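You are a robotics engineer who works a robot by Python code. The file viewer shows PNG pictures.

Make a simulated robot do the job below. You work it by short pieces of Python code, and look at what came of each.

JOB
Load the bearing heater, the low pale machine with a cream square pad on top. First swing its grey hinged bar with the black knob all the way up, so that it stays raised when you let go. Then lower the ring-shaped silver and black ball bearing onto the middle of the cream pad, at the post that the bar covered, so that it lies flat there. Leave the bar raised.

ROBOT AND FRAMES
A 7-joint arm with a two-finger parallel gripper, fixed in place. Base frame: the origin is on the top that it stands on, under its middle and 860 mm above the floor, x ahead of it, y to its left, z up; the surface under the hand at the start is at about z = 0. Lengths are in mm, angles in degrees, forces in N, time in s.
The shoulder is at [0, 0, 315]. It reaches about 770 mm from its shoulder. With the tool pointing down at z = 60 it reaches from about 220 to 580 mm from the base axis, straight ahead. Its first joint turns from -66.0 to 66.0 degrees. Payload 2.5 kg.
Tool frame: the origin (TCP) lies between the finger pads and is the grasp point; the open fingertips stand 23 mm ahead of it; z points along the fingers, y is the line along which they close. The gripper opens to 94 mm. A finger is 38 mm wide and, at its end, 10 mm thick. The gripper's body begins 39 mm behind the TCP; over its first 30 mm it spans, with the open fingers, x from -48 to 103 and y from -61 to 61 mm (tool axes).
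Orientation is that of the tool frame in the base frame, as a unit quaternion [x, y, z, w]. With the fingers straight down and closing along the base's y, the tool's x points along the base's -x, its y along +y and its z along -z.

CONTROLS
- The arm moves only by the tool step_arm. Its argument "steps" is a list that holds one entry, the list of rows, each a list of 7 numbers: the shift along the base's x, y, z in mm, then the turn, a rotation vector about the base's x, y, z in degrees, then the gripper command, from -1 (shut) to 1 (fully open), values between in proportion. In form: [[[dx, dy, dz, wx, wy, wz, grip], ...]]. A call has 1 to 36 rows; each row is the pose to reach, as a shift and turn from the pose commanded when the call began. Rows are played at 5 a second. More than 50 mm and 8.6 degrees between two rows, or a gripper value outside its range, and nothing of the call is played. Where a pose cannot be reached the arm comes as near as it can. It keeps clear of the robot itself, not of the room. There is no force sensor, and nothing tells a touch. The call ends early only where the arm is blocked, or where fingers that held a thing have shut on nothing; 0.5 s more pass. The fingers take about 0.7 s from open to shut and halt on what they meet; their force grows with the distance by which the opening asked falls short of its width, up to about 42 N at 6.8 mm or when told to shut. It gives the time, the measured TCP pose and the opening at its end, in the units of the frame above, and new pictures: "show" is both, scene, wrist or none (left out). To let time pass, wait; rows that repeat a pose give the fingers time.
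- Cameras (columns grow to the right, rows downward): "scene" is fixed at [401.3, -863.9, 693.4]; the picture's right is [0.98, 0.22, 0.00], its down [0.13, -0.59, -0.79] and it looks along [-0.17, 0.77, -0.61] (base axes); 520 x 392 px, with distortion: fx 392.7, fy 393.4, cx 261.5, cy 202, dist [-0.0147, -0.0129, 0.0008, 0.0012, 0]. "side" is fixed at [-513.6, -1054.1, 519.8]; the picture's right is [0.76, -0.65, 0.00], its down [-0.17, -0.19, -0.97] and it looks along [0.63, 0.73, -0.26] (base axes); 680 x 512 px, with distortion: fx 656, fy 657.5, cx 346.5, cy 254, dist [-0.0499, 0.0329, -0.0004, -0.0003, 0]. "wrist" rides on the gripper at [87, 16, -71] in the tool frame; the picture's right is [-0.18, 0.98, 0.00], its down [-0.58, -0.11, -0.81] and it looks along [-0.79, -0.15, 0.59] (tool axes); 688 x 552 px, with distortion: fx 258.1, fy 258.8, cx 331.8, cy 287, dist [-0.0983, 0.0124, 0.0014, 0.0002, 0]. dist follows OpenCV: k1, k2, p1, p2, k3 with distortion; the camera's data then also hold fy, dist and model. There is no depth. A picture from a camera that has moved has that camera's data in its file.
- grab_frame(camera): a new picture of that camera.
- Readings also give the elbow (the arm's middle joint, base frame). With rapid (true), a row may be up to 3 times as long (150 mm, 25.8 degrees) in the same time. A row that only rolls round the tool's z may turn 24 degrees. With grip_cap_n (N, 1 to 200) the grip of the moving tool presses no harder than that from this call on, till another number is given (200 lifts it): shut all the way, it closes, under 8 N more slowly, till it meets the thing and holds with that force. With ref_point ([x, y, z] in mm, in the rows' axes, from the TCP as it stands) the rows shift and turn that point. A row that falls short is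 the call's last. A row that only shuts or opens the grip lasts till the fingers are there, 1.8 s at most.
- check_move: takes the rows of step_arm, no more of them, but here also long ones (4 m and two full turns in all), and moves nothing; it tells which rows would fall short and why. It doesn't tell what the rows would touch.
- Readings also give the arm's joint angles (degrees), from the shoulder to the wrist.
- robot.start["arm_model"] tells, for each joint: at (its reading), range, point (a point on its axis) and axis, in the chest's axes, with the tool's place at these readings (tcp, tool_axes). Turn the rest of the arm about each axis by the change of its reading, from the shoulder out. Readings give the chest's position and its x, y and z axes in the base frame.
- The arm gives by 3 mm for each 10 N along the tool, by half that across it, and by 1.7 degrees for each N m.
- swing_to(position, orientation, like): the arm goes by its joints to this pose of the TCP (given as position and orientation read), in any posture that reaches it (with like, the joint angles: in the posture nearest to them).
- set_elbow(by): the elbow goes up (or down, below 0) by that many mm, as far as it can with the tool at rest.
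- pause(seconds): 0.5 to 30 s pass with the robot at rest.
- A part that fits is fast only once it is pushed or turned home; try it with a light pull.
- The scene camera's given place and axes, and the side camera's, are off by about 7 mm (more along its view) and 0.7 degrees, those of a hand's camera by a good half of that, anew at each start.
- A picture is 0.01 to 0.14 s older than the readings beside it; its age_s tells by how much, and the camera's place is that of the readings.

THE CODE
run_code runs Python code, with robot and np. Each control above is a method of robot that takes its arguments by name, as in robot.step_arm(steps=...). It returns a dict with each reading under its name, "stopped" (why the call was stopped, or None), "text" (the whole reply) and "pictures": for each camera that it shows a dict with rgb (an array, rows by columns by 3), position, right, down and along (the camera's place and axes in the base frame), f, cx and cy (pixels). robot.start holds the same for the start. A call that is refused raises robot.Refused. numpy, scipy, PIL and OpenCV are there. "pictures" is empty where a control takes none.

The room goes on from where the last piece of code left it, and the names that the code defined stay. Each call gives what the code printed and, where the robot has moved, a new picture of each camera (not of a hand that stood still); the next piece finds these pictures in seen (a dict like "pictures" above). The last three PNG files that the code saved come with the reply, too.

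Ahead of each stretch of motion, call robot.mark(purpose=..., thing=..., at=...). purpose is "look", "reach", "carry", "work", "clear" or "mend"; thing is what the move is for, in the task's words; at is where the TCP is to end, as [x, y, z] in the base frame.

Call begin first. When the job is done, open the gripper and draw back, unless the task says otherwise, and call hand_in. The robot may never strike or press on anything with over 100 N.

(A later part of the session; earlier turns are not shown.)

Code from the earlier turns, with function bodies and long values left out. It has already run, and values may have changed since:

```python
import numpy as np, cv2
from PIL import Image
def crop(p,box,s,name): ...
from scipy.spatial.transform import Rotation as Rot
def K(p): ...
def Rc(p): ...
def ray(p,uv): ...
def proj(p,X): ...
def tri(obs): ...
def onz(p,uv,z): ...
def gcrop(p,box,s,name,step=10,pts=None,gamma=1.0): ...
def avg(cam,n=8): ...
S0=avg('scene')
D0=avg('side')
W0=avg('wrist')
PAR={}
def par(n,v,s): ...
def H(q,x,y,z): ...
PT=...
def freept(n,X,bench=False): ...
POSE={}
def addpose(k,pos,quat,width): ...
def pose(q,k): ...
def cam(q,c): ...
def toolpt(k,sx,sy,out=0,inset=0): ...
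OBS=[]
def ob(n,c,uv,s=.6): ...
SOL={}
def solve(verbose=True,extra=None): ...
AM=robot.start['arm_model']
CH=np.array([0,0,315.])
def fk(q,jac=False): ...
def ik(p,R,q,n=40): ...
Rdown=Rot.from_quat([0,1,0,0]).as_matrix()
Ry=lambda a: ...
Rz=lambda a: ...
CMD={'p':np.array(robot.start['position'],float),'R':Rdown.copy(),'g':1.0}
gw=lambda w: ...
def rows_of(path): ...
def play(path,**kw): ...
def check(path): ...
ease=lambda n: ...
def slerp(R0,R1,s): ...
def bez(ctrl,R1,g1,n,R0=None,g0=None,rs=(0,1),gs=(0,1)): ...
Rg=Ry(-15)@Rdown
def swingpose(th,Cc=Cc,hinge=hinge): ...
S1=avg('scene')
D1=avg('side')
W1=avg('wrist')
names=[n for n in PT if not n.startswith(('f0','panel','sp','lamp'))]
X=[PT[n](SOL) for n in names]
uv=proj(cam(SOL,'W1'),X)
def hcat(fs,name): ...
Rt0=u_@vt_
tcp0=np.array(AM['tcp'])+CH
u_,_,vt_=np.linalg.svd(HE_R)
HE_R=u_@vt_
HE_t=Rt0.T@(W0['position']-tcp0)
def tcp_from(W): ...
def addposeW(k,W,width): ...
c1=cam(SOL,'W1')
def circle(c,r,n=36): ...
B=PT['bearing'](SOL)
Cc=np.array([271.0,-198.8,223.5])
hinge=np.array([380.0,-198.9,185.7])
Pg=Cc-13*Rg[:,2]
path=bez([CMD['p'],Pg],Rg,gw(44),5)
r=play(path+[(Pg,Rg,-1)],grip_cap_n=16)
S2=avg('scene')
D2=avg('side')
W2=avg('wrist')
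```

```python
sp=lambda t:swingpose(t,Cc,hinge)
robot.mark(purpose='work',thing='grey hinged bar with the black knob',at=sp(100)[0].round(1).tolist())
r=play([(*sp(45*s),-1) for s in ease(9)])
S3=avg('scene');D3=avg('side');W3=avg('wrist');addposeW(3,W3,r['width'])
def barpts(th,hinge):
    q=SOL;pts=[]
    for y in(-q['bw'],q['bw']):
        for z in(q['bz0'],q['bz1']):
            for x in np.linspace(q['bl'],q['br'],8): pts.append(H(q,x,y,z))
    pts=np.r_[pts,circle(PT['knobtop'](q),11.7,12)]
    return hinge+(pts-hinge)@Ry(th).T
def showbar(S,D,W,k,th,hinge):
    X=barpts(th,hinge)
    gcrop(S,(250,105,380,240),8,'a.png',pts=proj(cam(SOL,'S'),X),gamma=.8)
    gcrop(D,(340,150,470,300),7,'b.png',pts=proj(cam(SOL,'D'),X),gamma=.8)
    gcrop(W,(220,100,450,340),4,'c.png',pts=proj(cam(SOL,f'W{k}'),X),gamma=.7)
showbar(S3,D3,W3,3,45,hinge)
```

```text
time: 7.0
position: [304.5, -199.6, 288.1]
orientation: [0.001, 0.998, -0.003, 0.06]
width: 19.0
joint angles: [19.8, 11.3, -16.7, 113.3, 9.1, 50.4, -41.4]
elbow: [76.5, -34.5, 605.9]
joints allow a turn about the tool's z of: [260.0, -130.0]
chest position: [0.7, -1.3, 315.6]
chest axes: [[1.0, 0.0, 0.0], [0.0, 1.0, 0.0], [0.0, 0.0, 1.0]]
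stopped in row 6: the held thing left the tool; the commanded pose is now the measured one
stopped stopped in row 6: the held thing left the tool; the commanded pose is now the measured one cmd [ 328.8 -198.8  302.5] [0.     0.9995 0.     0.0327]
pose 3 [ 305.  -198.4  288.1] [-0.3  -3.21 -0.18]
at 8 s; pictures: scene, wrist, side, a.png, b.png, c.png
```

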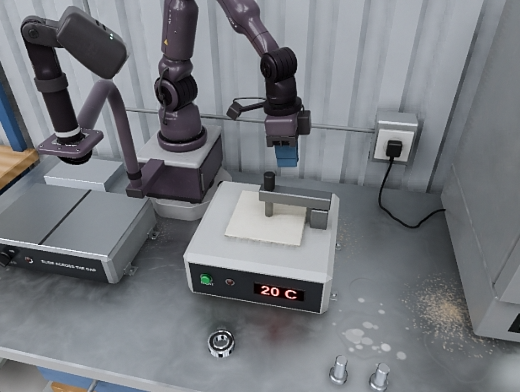

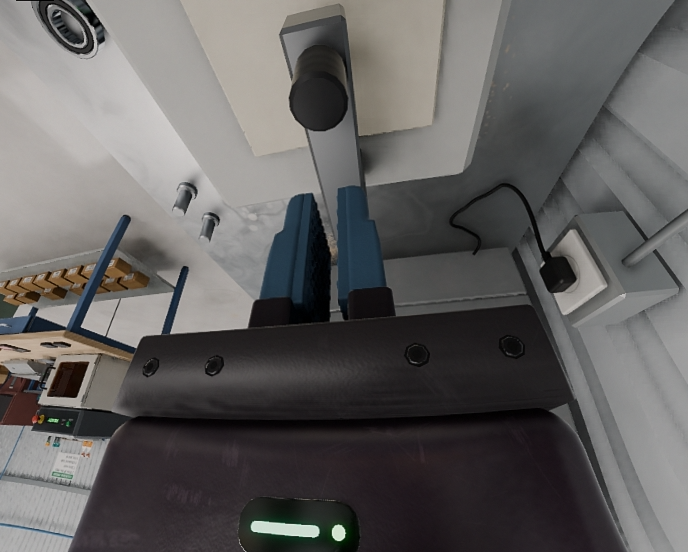

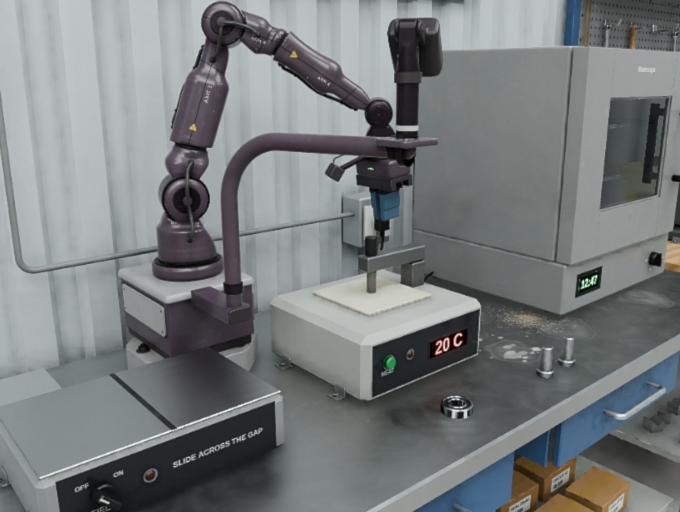

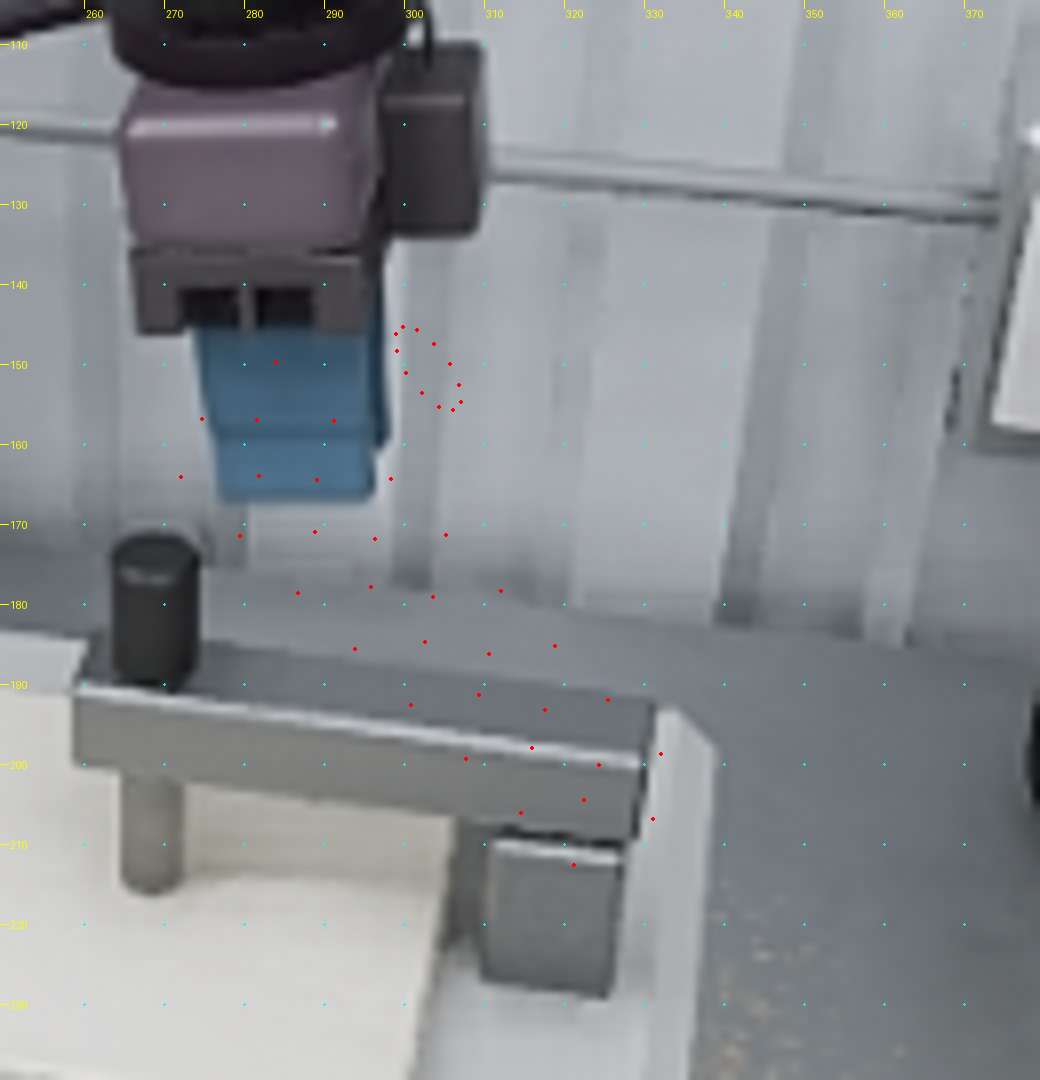

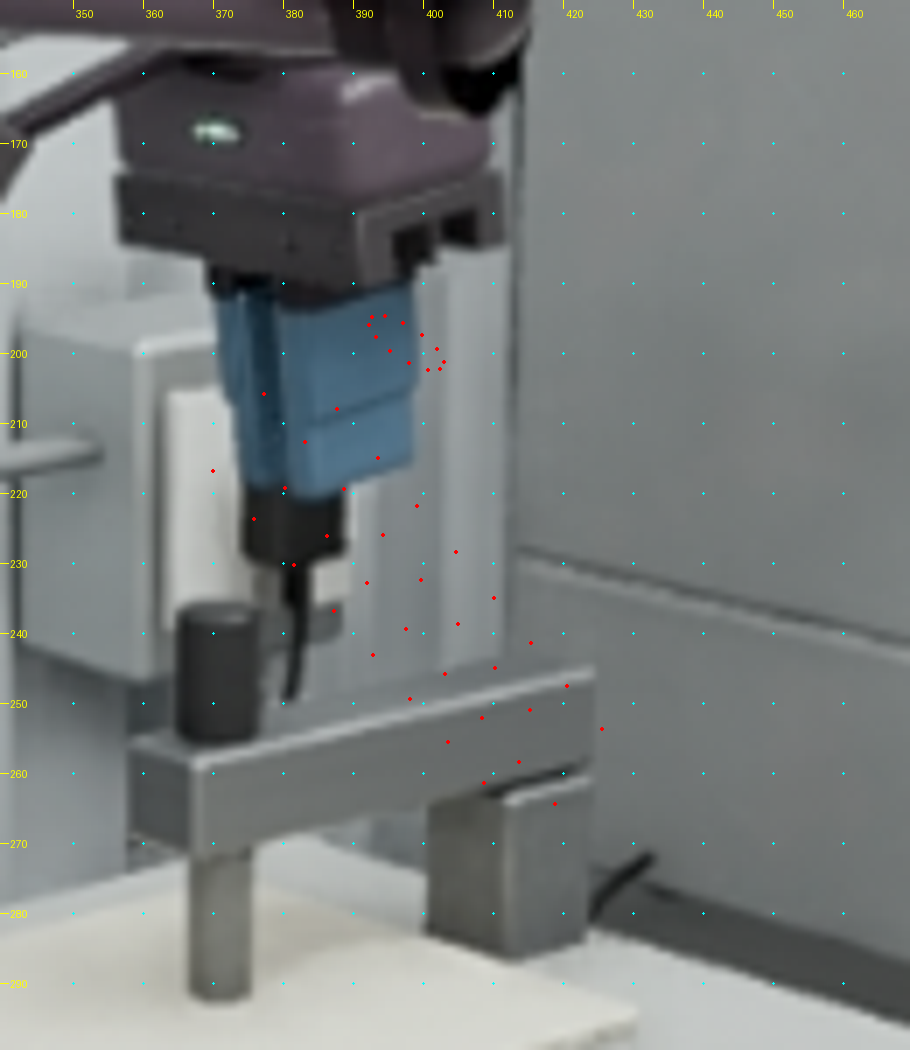

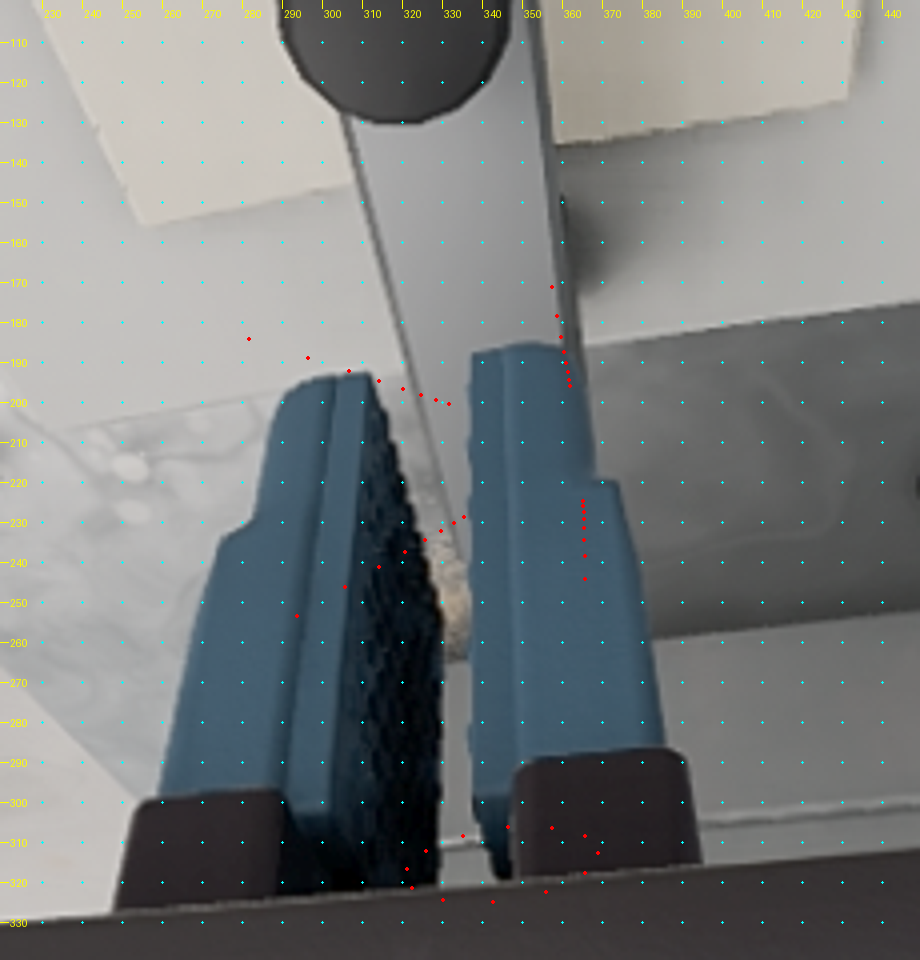

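```python
S3=avg('scene');D3=avg('side');W3=avg('wrist')
f=robot.grab_frame(camera='wrist');print(f['text'])
def shift(A,B,box):
    a=cv2.cvtColor(A['rgb'][box[1]:box[3],box[0]:box[2]],cv2.COLOR_RGB2GRAY).astype(np.float32);b=cv2.cvtColor(B['rgb'][box[1]:box[3],box[0]:box[2]],cv2.COLOR_RGB2GRAY).astype(np.float32)
    cc,w=cv2.findTransformECC(a,b,np.eye(2,3,dtype=np.float32),cv2.MOTION_TRANSLATION,(3,100,1e-6),None,1);return round(cc,3),w[:,2].round(2)
print('bar end side',shift(D0,D3,(355,248,385,278)),'heater',shift(D0,D3,(360,330,480,400)))
print('bar end scene',shift(S0,S3,(252,168,285,205)),'heater',shift(S0,S3,(185,250,330,315)))
gcrop(W2,(240,80,430,330),4,'a.png',gamma=.6,step=20)
gcrop(W3,(230,0,450,250),4,'b.png',gamma=.7,step=20,pts=proj(cam(SOL,'W3'),barpts(0,hinge)))
d=np.clip(128+3*(D3['rgb'].astype(int)-D0['rgb']),0,255).astype(np.uint8);gcrop(d,(340,225,445,320),8,'c.png')
```

```text
taken
bar end side (0.968, array([-0.27, -0.22], dtype=float32)) heater (1.0, array([0., 0.], dtype=float32))
bar end scene (0.967, array([ 0.13, -0.44], dtype=float32)) heater (1.0, array([-0.,  0.], dtype=float32))
at 8 s; pictures: a.png, b.png, c.png
```

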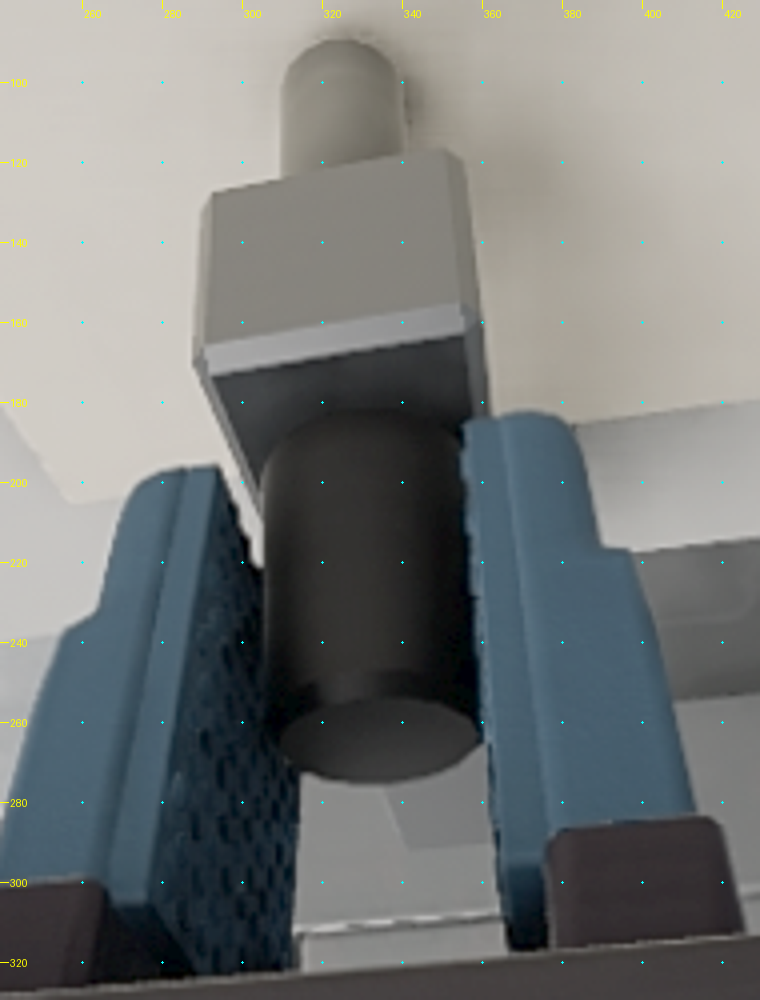

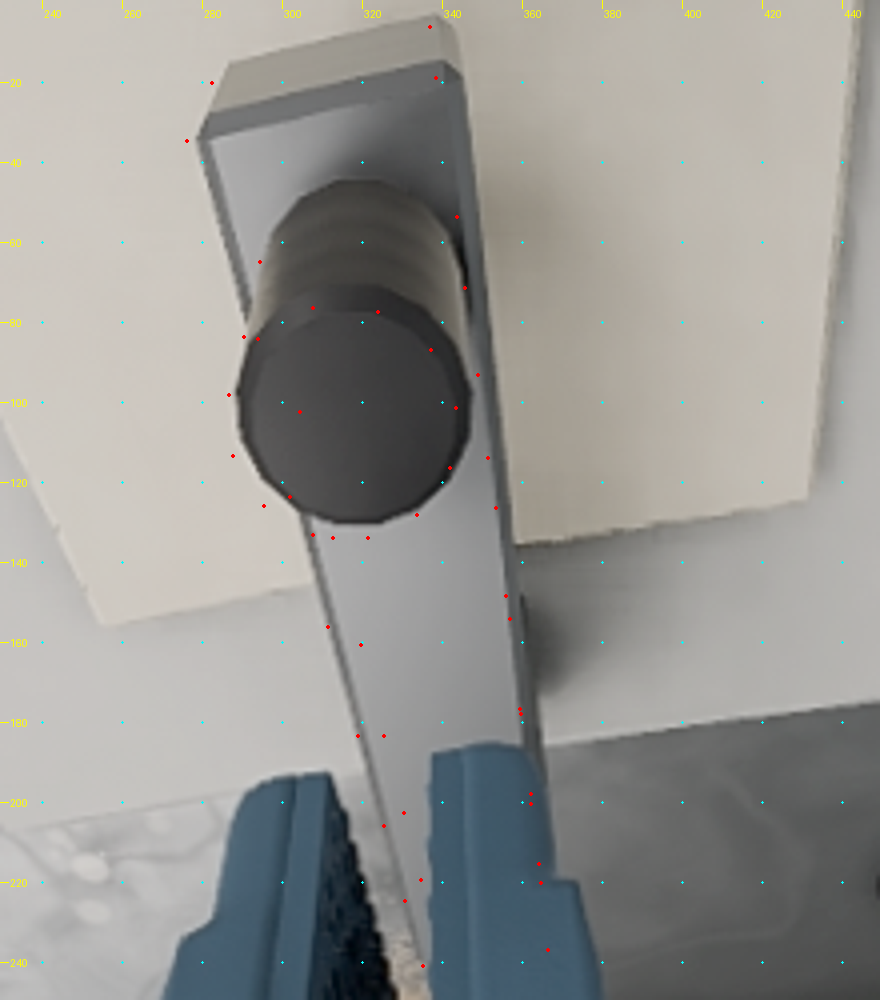

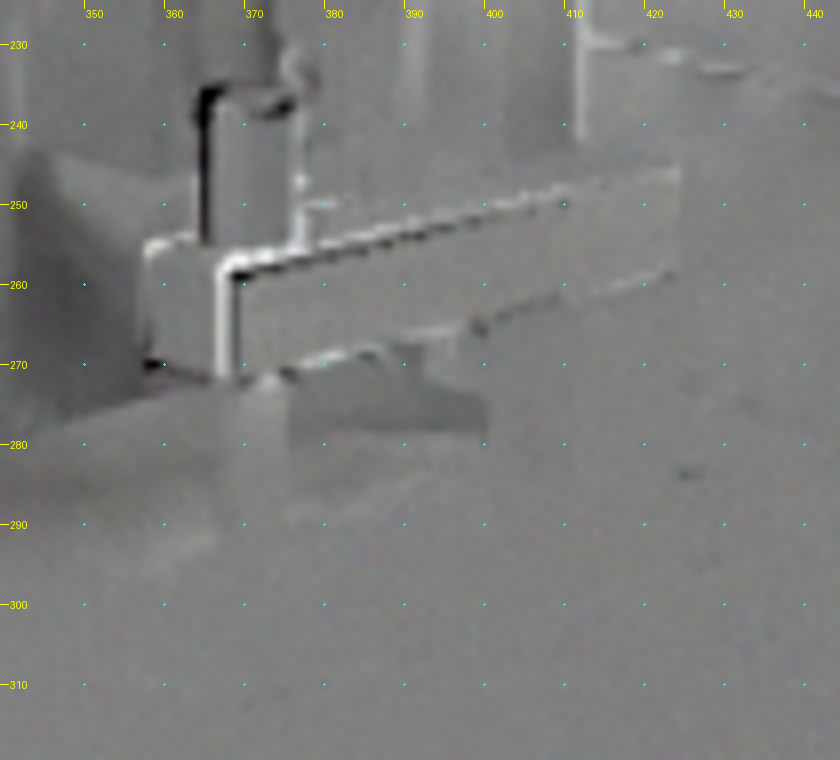

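```python
def g(P): return (P['rgb'].astype(float).mean(2)/255)
def sh1(A,B,box,axis):
    a=g(A)[box[1]:box[3],box[0]:box[2]];b=g(B)[box[1]:box[3],box[0]:box[2]]
    from scipy.ndimage import gaussian_filter
    a=gaussian_filter(g(A),.8)[box[1]:box[3],box[0]:box[2]];b=gaussian_filter(g(B),.8)[box[1]:box[3],box[0]:box[2]]
    gr=np.gradient((a+b)/2,axis=axis)
    M=np.c_[-gr.ravel(),np.ones(a.size),((a+b)/2).ravel()]
    return round(np.linalg.lstsq(M,(b-a).ravel(),rcond=None)[0][0],2)
for nm,(S,D) in {'1':(S1,D1),'2':(S2,D2),'3':(S3,D3)}.items():
    print('--',nm)
    print('side knob L,R u',sh1(D0,D,(362,240,370,253),1),sh1(D0,D,(374,244,380,253),1),'bar corner u',sh1(D0,D,(364,261,372,269),1))
    print('side top edge v',[sh1(D0,D,(u,int(258.7-(u+4-368)*.241)-4,u+8,int(258.7-(u+4-368)*.241)+5),0) for u in range(376,420,8)])
    print('scene knob u,v',sh1(S0,S,(259,174,279,183),1),sh1(S0,S,(265,168,273,175),0))
    print('scene top edge v',[sh1(S0,S,(u,int(190.9+(u+4-258)*.1215)-3,u+8,int(190.9+(u+4-258)*.1215)+5),0) for u in range(274,324,8)])
d=np.clip(128+4*(S3['rgb'].astype(int)-S0['rgb']),0,255).astype(np.uint8);gcrop(d,(240,160,350,255),8,'a.png')
d=np.clip(128+4*(D2['rgb'].astype(int)-D0['rgb']),0,255).astype(np.uint8);gcrop(d,(340,225,445,320),8,'b.png')
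gcrop(D3,(390,235,435,295),12,'c1.png',gamma=.55,step=0);gcrop(S3,(295,185,340,235),12,'c2.png',gamma=.55,step=0);hcat(['c1.png','c2.png'],'c.png')
```

```text
-- 1
side knob L,R u -0.01 -0.02 bar corner u 0.02
side top edge v [np.float64(-0.01), np.float64(-0.02), np.float64(-0.05), np.float64(-0.04), np.float64(-0.03), np.float64(-0.04)]
scene knob u,v 0.03 0.61
scene top edge v [np.float64(0.08), np.float64(-0.05), np.float64(-0.07), np.float64(-0.04), np.float64(-0.04), np.float64(-0.04), np.float64(-0.04)]
-- 2
side knob L,R u -2.65 0.61 bar corner u -0.43
side top edge v [np.float64(0.03), np.float64(-0.09), np.float64(-0.16), np.float64(-0.11), np.float64(-0.02), np.float64(0.08)]
scene knob u,v -0.87 0.32
scene top edge v [np.float64(-0.2), np.float64(-0.17), np.float64(-0.21), np.float64(-0.18), np.float64(-0.15), np.float64(-0.08), np.float64(0.01)]
-- 3
side knob L,R u -0.96 -0.51 bar corner u -0.76
side top edge v [np.float64(-0.44), np.float64(-0.29), np.float64(-0.25), np.float64(-0.11), np.float64(0.02), np.float64(0.11)]
scene knob u,v 0.12 -0.49
scene top edge v [np.float64(-0.61), np.float64(-0.49), np.float64(-0.39), np.float64(-0.32), np.float64(-0.18), np.float64(-0.03), np.float64(0.05)]
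at 8 s; pictures: a.png, b.png, c.png
```

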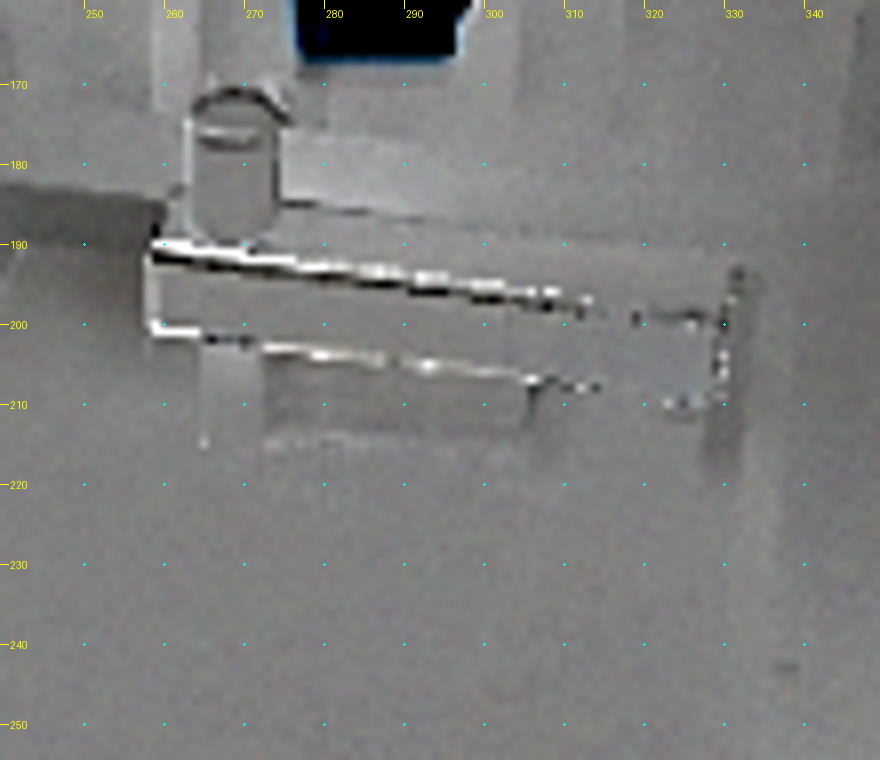

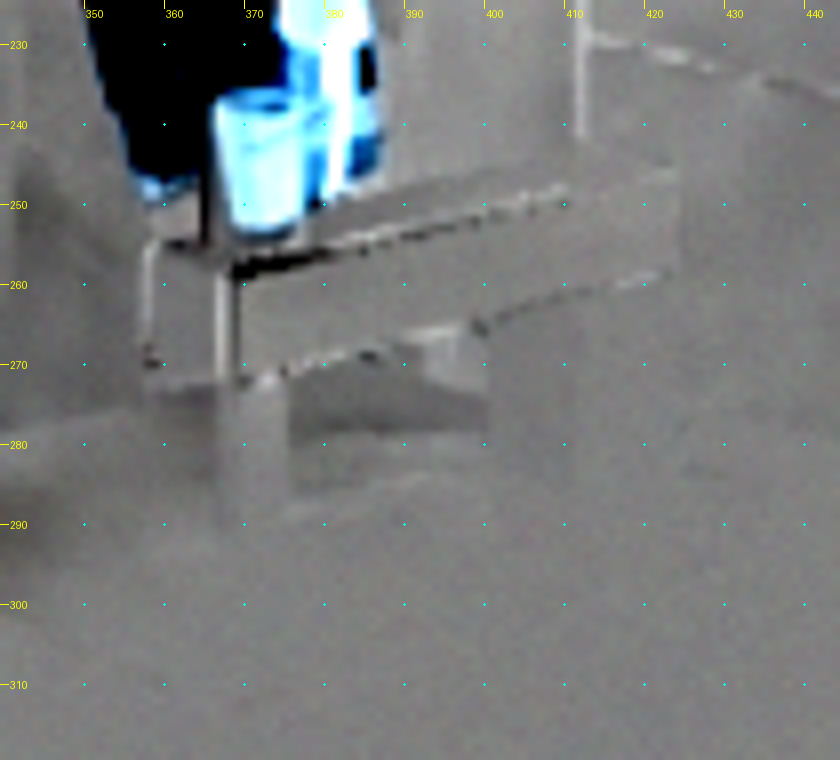

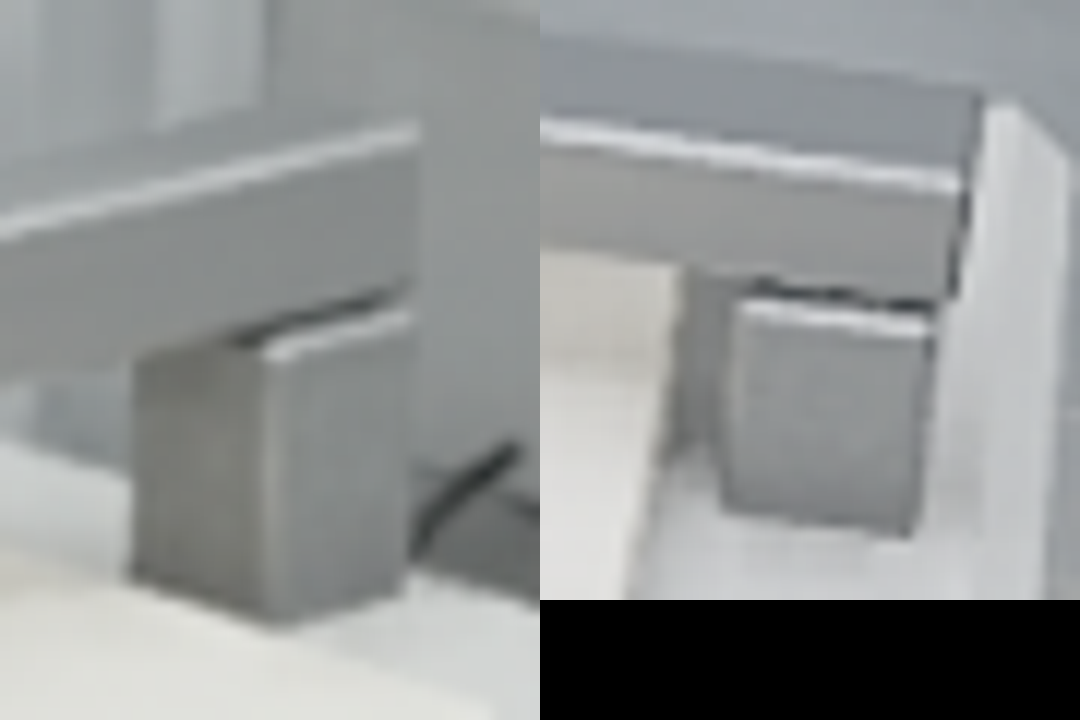

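```python
def swv(n,key):
    def f(q):
        h=H(q,(q['hl']+q['hr'])/2,0,0);return h+Rz(-q[key])@(PT[n](q)-h)
    return f
for k in(2,3):
    par(f'th{k}',1,3)
    for n in('knobtop','bar_fl_top','bar_bl_top','bar_fl_bot'): PT[f'{n}{k}']=swv(n,f'th{k}')
ob('knobtop2','W2',(334.5,265),1);ob('postbase','W2',(325,103),1);ob('pad_fr','W2',(257.5,205.3),.8);ob('bar_fl_top2','W2',(287.5,169),1.5);ob('bar_bl_top2','W2',(359,157.5),1.5)
ob('knobtop3','W3',(318.7,104.5),1);ob('pad_fr','W3',(255.3,155.5),.7);ob('pad_br','W3',(431.3,123.7),.7);ob('bar_fl_top3','W3',(278,31),1.5);ob('bar_bl_top3','W3',(345,16),1.5)
ob('f2a','W2',(293.8,195.8),1);ob('f2c','W2',(356,184.3),1)
ob('f3oa','S',(276.8,167.3),1.5)
OBS.pop()
sd=solve()
print(PT['knobtop3'](SOL),PT['knobtop2'](SOL),pose(SOL,2)[0])
```

```text
cost 32.95766955780189 101
St0=-2.97(3.4), St1=3.27(3.6), St2=20.06(2.8), Sr0=0.37(0.3), Sr1=-0.31(0.2), Sr2=-0.63(0.2), Dt0=-2.19(3.9), Dt1=3.42(3.5), Dt2=-6.18(4.3), Dr0=0.37(0.2), Dr1=0.49(0.2), Dr2=-0.09(0.1), Wt0=0.61(0.4), Wt1=3.52(0.6), Wt2=11.30(0.8), Wr0=0.29(0.2), Wr1=0.32(0.2), Wr2=0.14(0.1), px=270.45(0.7), py=-198.89(0.6), pz=126.69(0.9), pa=78.70(0.5), pb=78.92(0.4), psi=-0.12(0.2), bl=-19.54(0.5), br=128.28(0.6), bw=14.27(0.2), bz0=172.77(1.1), bz1=198.51(0.8), kz=233.91(0.8), kx=0.15(0.7), hl=92.58(0.8), hr=126.13(0.8), hw=15.86(0.7), hz=168.25(1.1), tz=120.75(1.1), Bx=227.12(1.3), By=-450.35(1.4), Bz=13.48(1.4), fy=-149.77(1.0), fl=-133.86(1.0), fr=134.46(1.0), fz0=15.45(1.4), fz1=104.34(1.2), bench=-0.15(1.1), fw=18.61(0.2), fo=1.17(0.2), ft=22.93(0.5), P0t0=0.13(0.6), P0r0=0.04(0.1), P0t1=0.14(0.6), P0r1=0.02(0.1), P0t2=-0.41(0.6), P0r2=0.04(0.1), P1t0=-0.66(0.5), P1r0=-0.10(0.1), P1t1=-0.23(0.5), P1r1=0.06(0.1), P1t2=0.41(0.5), P1r2=0.00(0.1), P2t0=0.19(0.6), P2r0=-0.01(0.1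), P2t1=0.24(0.5), P2r1=-0.01(0.1), P2t2=-0.07(0.5), P2r2=0.01(0.1), P3t0=0.42(0.5), P3r0=-0.01(0.1), P3t1=-0.15(0.5), P3r1=-0.07(0.1), P3t2=0.21(0.6), P3r2=-0.02(0.1), th2=0.39(0.3), th3=0.91(0.3)
postbase S [0.1 1. ]
postbase D [-0.  1.]
bar_br_top W0 [ 1.  -0.7]
[ 270.61913092 -197.15174134  233.90760547] [ 270.60585376 -198.13517643  233.90760547] [ 267.29145083 -198.26460926  235.15436781]
at 8 s; pictures: none, as the robot has not moved
```

```python
CMD['p'],CMD['R']=tcp_from(W3);CMD['g']=gw(10)
Rg=Ry(-7)@Rdown
Cc=np.array([270.6,-197.2,222.]);hinge=np.array([379.8,-199.1,185.7])
Pg=Cc-13*Rg[:,2]
robot.mark(purpose='mend',thing='black knob of the hinged bar',at=Pg.round(1).tolist())
path=bez([CMD['p'],Pg-50*Rg[:,2],Pg],Rg,gw(48),8,g0=gw(48))
r=play(path+[(Pg,Rg,-1)],grip_cap_n=200)
S4=avg('scene');D4=avg('side');W4=avg('wrist');addposeW(4,W4,r['width'])
if 19<r['width']<25:
    def rigid(th): return hinge+Ry(th)@(Pg-hinge),Ry(th)@Rg,-1
    robot.mark(purpose='work',thing='grey hinged bar with the black knob',at=rigid(3.6)[0].round(1).tolist())
    r=play([rigid(3.6*s) for s in ease(3)])
    S5=avg('scene');D5=avg('side');W5=avg('wrist');addposeW(5,W5,r['width'])
    gcrop(D4,(345,215,435,305),6,'c1.png');gcrop(D5,(345,215,435,305),6,'c2.png');hcat(['c1.png','c2.png'],'a.png')
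    gcrop(W4,(240,60,430,330),3,'c1.png',gamma=.6,step=20);gcrop(W5,(240,60,430,330),3,'c2.png',gamma=.6,step=20);hcat(['c1.png','c2.png'],'b.png')
```

```text
time: 10.1
position: [269.1, -196.6, 235.4]
orientation: [0.001, 0.998, -0.003, 0.06]
width: 23.0
joint angles: [22.8, 12.6, -17.0, 124.2, 12.5, 38.9, -48.5]
elbow: [82.6, -44.4, 599.3]
joints allow a turn about the tool's z of: [260.0, -130.0]
chest position: [0.7, -1.3, 315.6]
chest axes: [[1.0, 0.0, 0.0], [0.0, 1.0, 0.0], [0.0, 0.0, 1.0]]
stopped None cmd [ 269.  -197.2  234.9] [0.     0.9981 0.     0.061 ]
pose 4 [ 270.2 -197.   235.5] [-0.14  0.04 -0.21]
time: 11.0
position: [269.0, -198.5, 236.2]
orientation: [0.005, 1.0, 0.0, 0.028]
width: 22.9
joint angles: [21.2, 14.1, -17.8, 121.9, 9.3, 42.5, -44.4]
elbow: [91.3, -43.3, 598.5]
joints allow a turn about the tool's z of: [260.0, -140.0]
chest position: [0.7, -1.3, 315.6]
chest axes: [[1.0, 0.0, -0.0001], [0.0, 1.0, 0.0001], [0.0001, -0.0001, 1.0]]
stopped None cmd [ 272.3 -197.2  241.8] [0.     0.9996 0.     0.0297]
pose 5 [ 270.  -197.3  235.7] [ 0.09  0.12 -0.67]
at 11 s; pictures: scene, wrist, side, a.png, b.png
```

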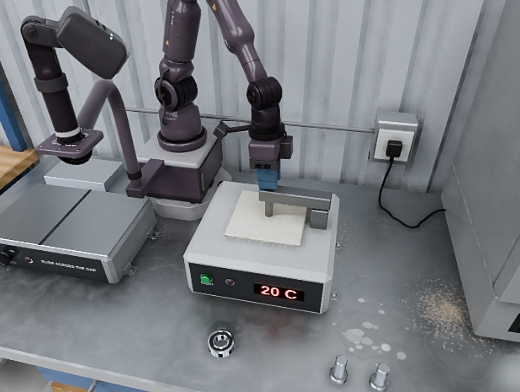

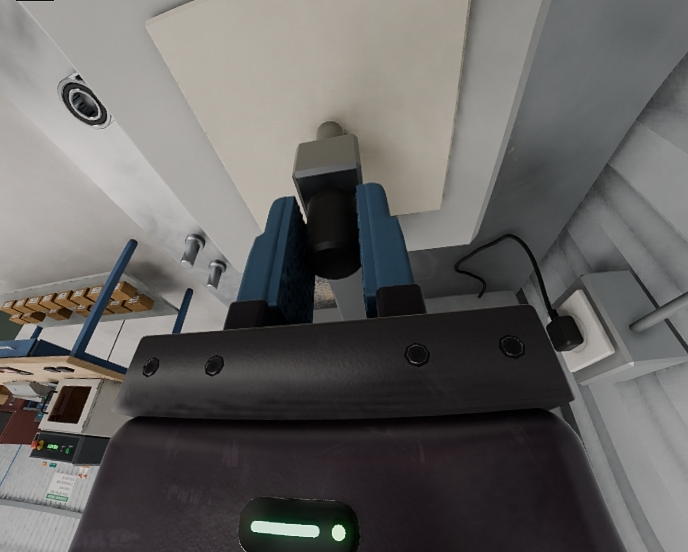

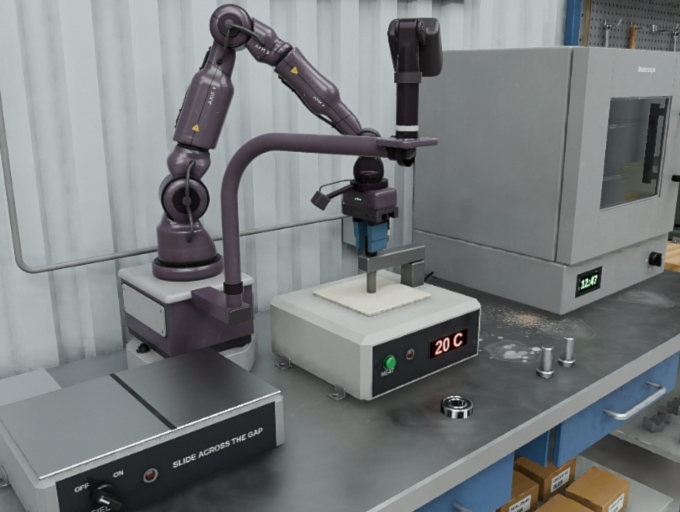

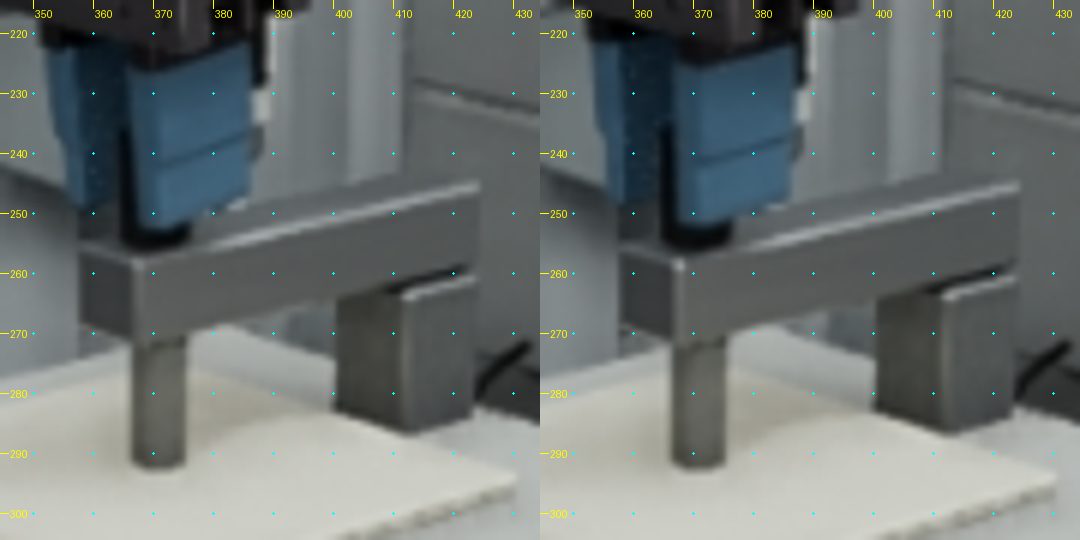

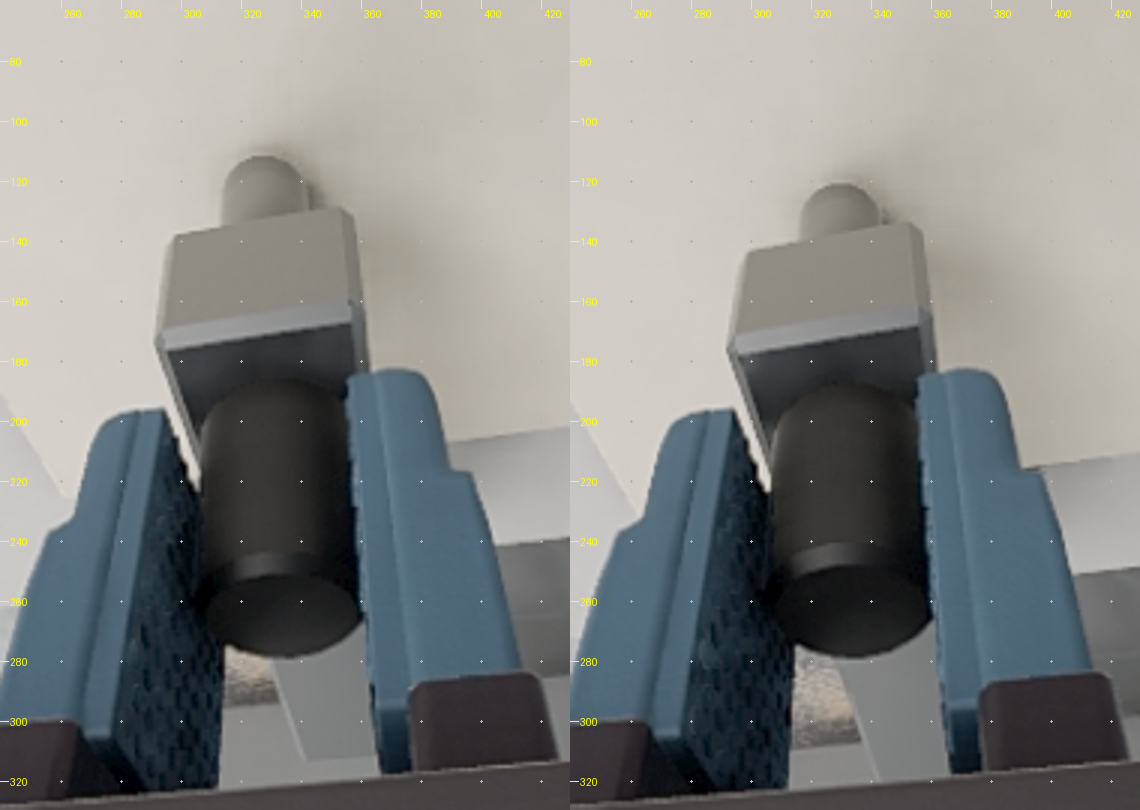

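```python
CMD['p']=CMD['p']+np.array([.8,.1,.4])
hv=H(SOL,(SOL['hl']+SOL['hr'])/2,0,0);print(hv)
Rs=CMD['R'].copy();K0=np.array([270.55,-198.9,0]);off=np.array([-.6,0,235.6])
def sw(th,yaw=0): return hv+Rz(-th)@(K0-hv)+Rz(yaw)@off,Rz(yaw)@Rs,-1
robot.mark(purpose='work',thing='grey hinged bar with the black knob',at=sw(90)[0].round(1).tolist())
r=play([sw(1.6),sw(3),sw(4)],grip_cap_n=12)
S6=avg('scene');D6=avg('side');W6=avg('wrist');addposeW(6,W6,r['width'])
gcrop(D5,(345,215,435,305),6,'c1.png');gcrop(D6,(345,215,435,305),6,'c2.png');hcat(['c1.png','c2.png'],'a.png')
```

```text
[ 379.80615634 -199.11766105    0.        ]
time: 11.9
position: [269.1, -192.7, 234.9]
orientation: [0.005, 1.0, 0.0, 0.028]
width: 23.2
joint angles: [20.7, 13.7, -17.7, 122.5, 9.0, 42.2, -43.7]
elbow: [87.3, -39.4, 599.6]
joints allow a turn about the tool's z of: [260.0, -140.0]
chest position: [0.7, -1.3, 315.6]
chest axes: [[1.0, 0.0, 0.0], [0.0, 1.0, 0.0], [0.0, 0.0, 1.0]]
stopped None cmd [ 270.2 -191.3  235.6] [0.     0.9996 0.     0.0297]
pose 6 [ 270.9 -193.9  235.3] [ 0.07  0.1  -0.78]
at 12 s; pictures: scene, wrist, side, a.png
```

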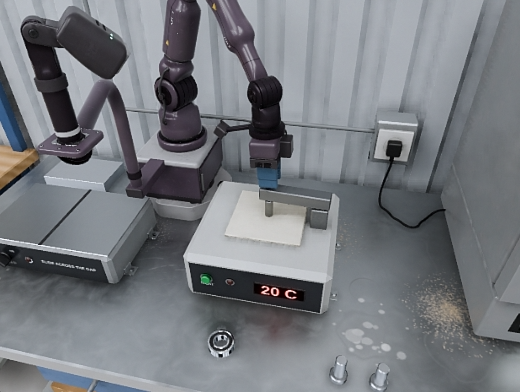

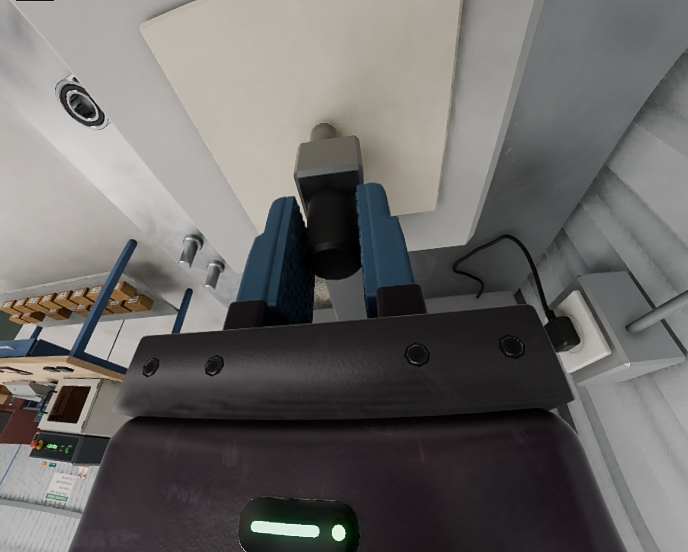

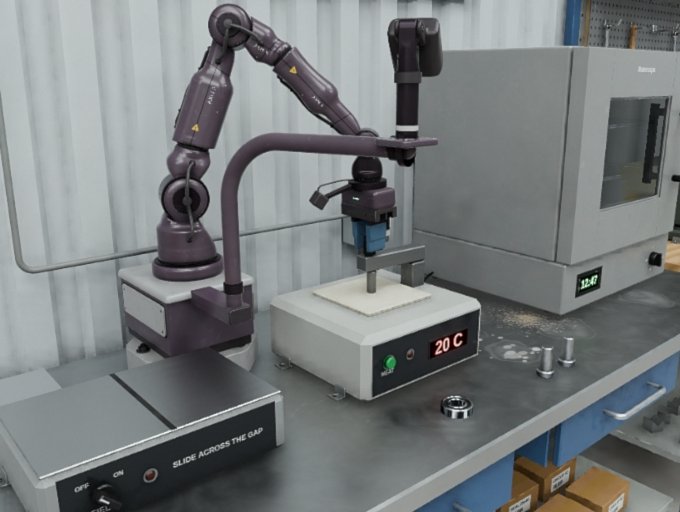

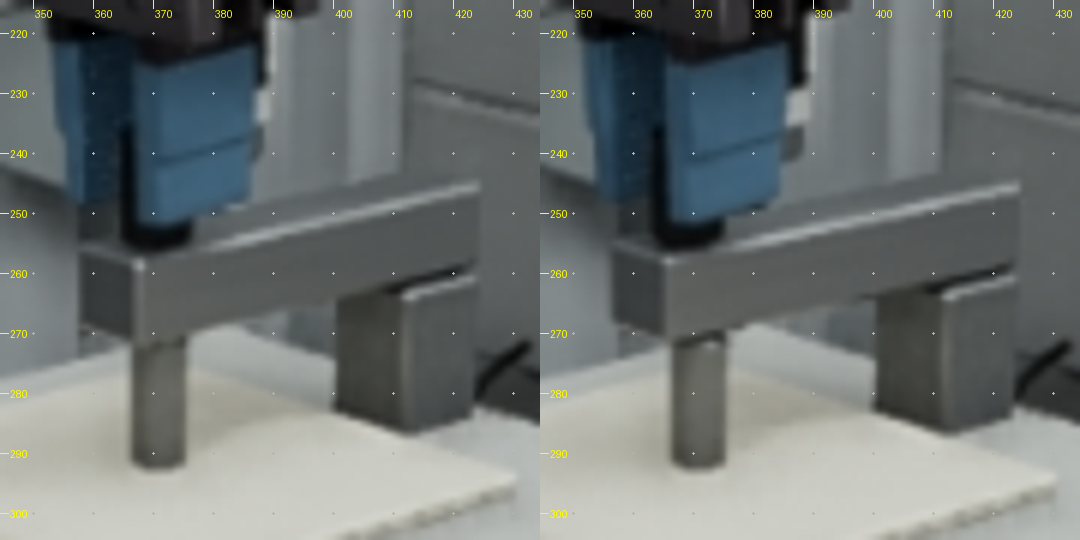

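```python
r=play([sw(5.5),sw(7.2)])
W7=robot.grab_frame(camera='wrist')['pictures']['wrist']
p7=(tcp_from(W7)[0]+np.array(r['position']))/2;print('give',(CMD['p']-p7).round(1))
if abs(CMD['p'][1]-p7[1])<3.2:
    r=play([sw(7.2+(55-7.2)*s) for s in ease(10)])
S7=avg('scene');D7=avg('side');W7=avg('wrist');addposeW(7,W7,r['width'])
```

```text
time: 12.7
position: [269.3, -186.8, 235.3]
orientation: [0.006, 1.0, -0.001, 0.028]
width: 23.4
joint angles: [19.8, 13.0, -17.4, 123.3, 8.6, 42.0, -42.3]
elbow: [85.2, -35.7, 600.7]
joints allow a turn about the tool's z of: [260.0, -140.0]
chest position: [0.7, -1.3, 315.6]
chest axes: [[1.0, 0.0, 0.0], [0.0, 1.0, 0.0], [0.0, 0.0, 1.0]]
stopped None cmd [ 270.8 -185.2  235.6] [0.     0.9996 0.     0.0297]
give [1.  1.4 0.7]
time: 15.1
position: [315.4, -109.0, 236.5]
orientation: [0.0, 1.0, 0.0, 0.028]
width: 23.7
joint angles: [8.3, 13.6, -12.6, 122.1, 6.1, 41.8, -24.9]
elbow: [92.8, -20.4, 602.0]
joints allow a turn about the tool's z of: [250.0, -160.0]
chest position: [0.7, -1.3, 315.6]
chest axes: [[1.0, 0.0, 0.0], [0.0, 1.0, 0.0], [0.0, 0.0, 1.0]]
stopped None cmd [ 316.7 -109.5  235.6] [0.     0.9996 0.     0.0297]
pose 7 [ 317.6 -110.1  235.3] [ 0.06  0.2  -0.01]
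at 15 s; pictures: scene, wrist, side
```

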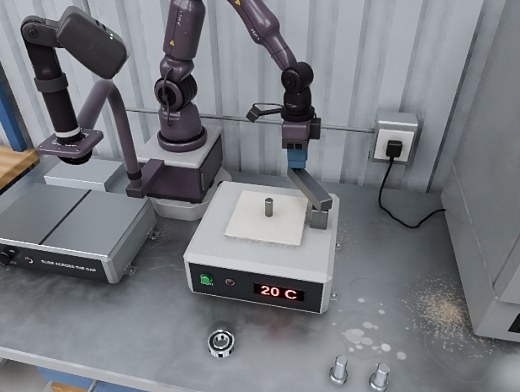

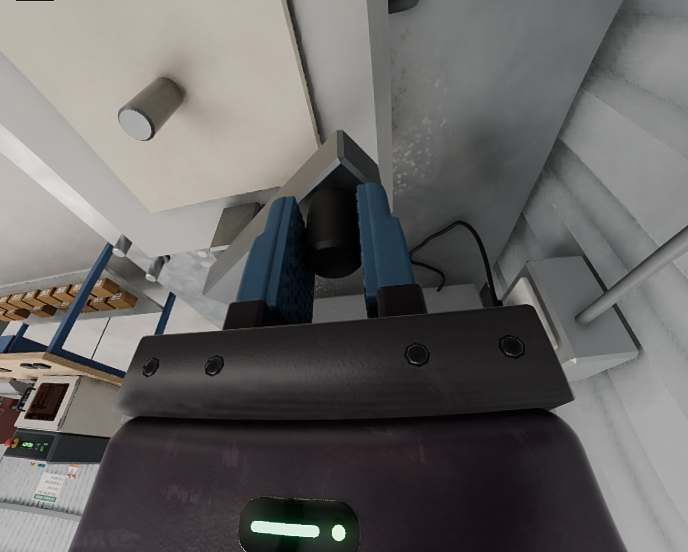

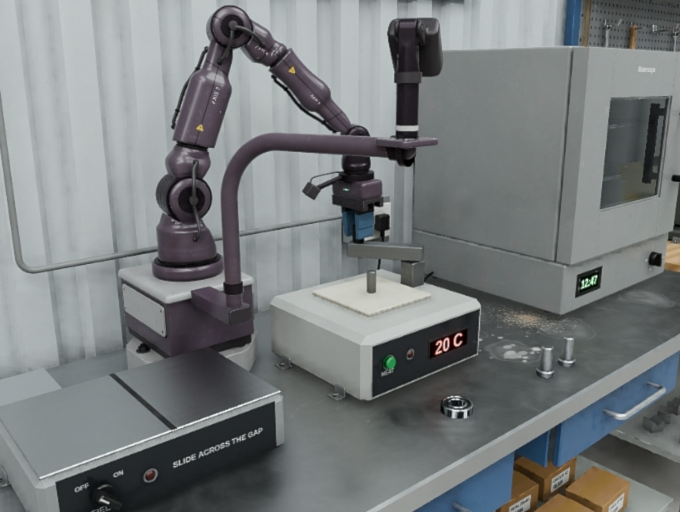

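```python
def vbar(th):
    X=barpts(0,hinge);return hv+(X-hv)@Rz(-th).T
KN=[7]
def look(th,r):
    KN[0]+=1;k=KN[0]
    S,D,W=avg('scene',4),avg('side',4),avg('wrist',4);addposeW(k,W,r['width'])
    X=vbar(th)
    gcrop(S,(270,130,370,240),6,'c1.png',pts=proj(cam(SOL,'S'),X),gamma=.8)
    gcrop(D,(335,195,435,305),6,'c2.png',pts=proj(cam(SOL,'D'),X),gamma=.8);hcat(['c1.png','c2.png'],'a.png')
    gcrop(W,(100,90,450,340),3,'b.png',pts=proj(cam(SOL,f'W{k}'),X),gamma=.7,step=20)
    return S,D,W
r=play([sw(55+(74-55)*s) for s in ease(6)])
S8,D8,W8=look(74,r)
```

```text
time: 16.6
position: [347.4, -93.9, 234.9]
orientation: [0.002, 1.0, -0.001, 0.026]
width: 23.9
joint angles: [5.8, 17.8, -11.3, 116.1, 6.2, 43.7, -20.7]
elbow: [114.7, -16.2, 590.8]
joints allow a turn about the tool's z of: [240.0, -180.0]
chest position: [0.7, -1.3, 315.6]
chest axes: [[1.0, 0.0, 0.0], [0.0, 1.0, 0.0], [0.0, 0.0, 1.0]]
stopped None cmd [349.3 -94.  235.6] [0.     0.9996 0.     0.0297]
pose 8 [348.9 -94.1 234.2] [ 0.07  0.38 -0.27]
at 17 s; pictures: scene, wrist, side, a.png, b.png
```

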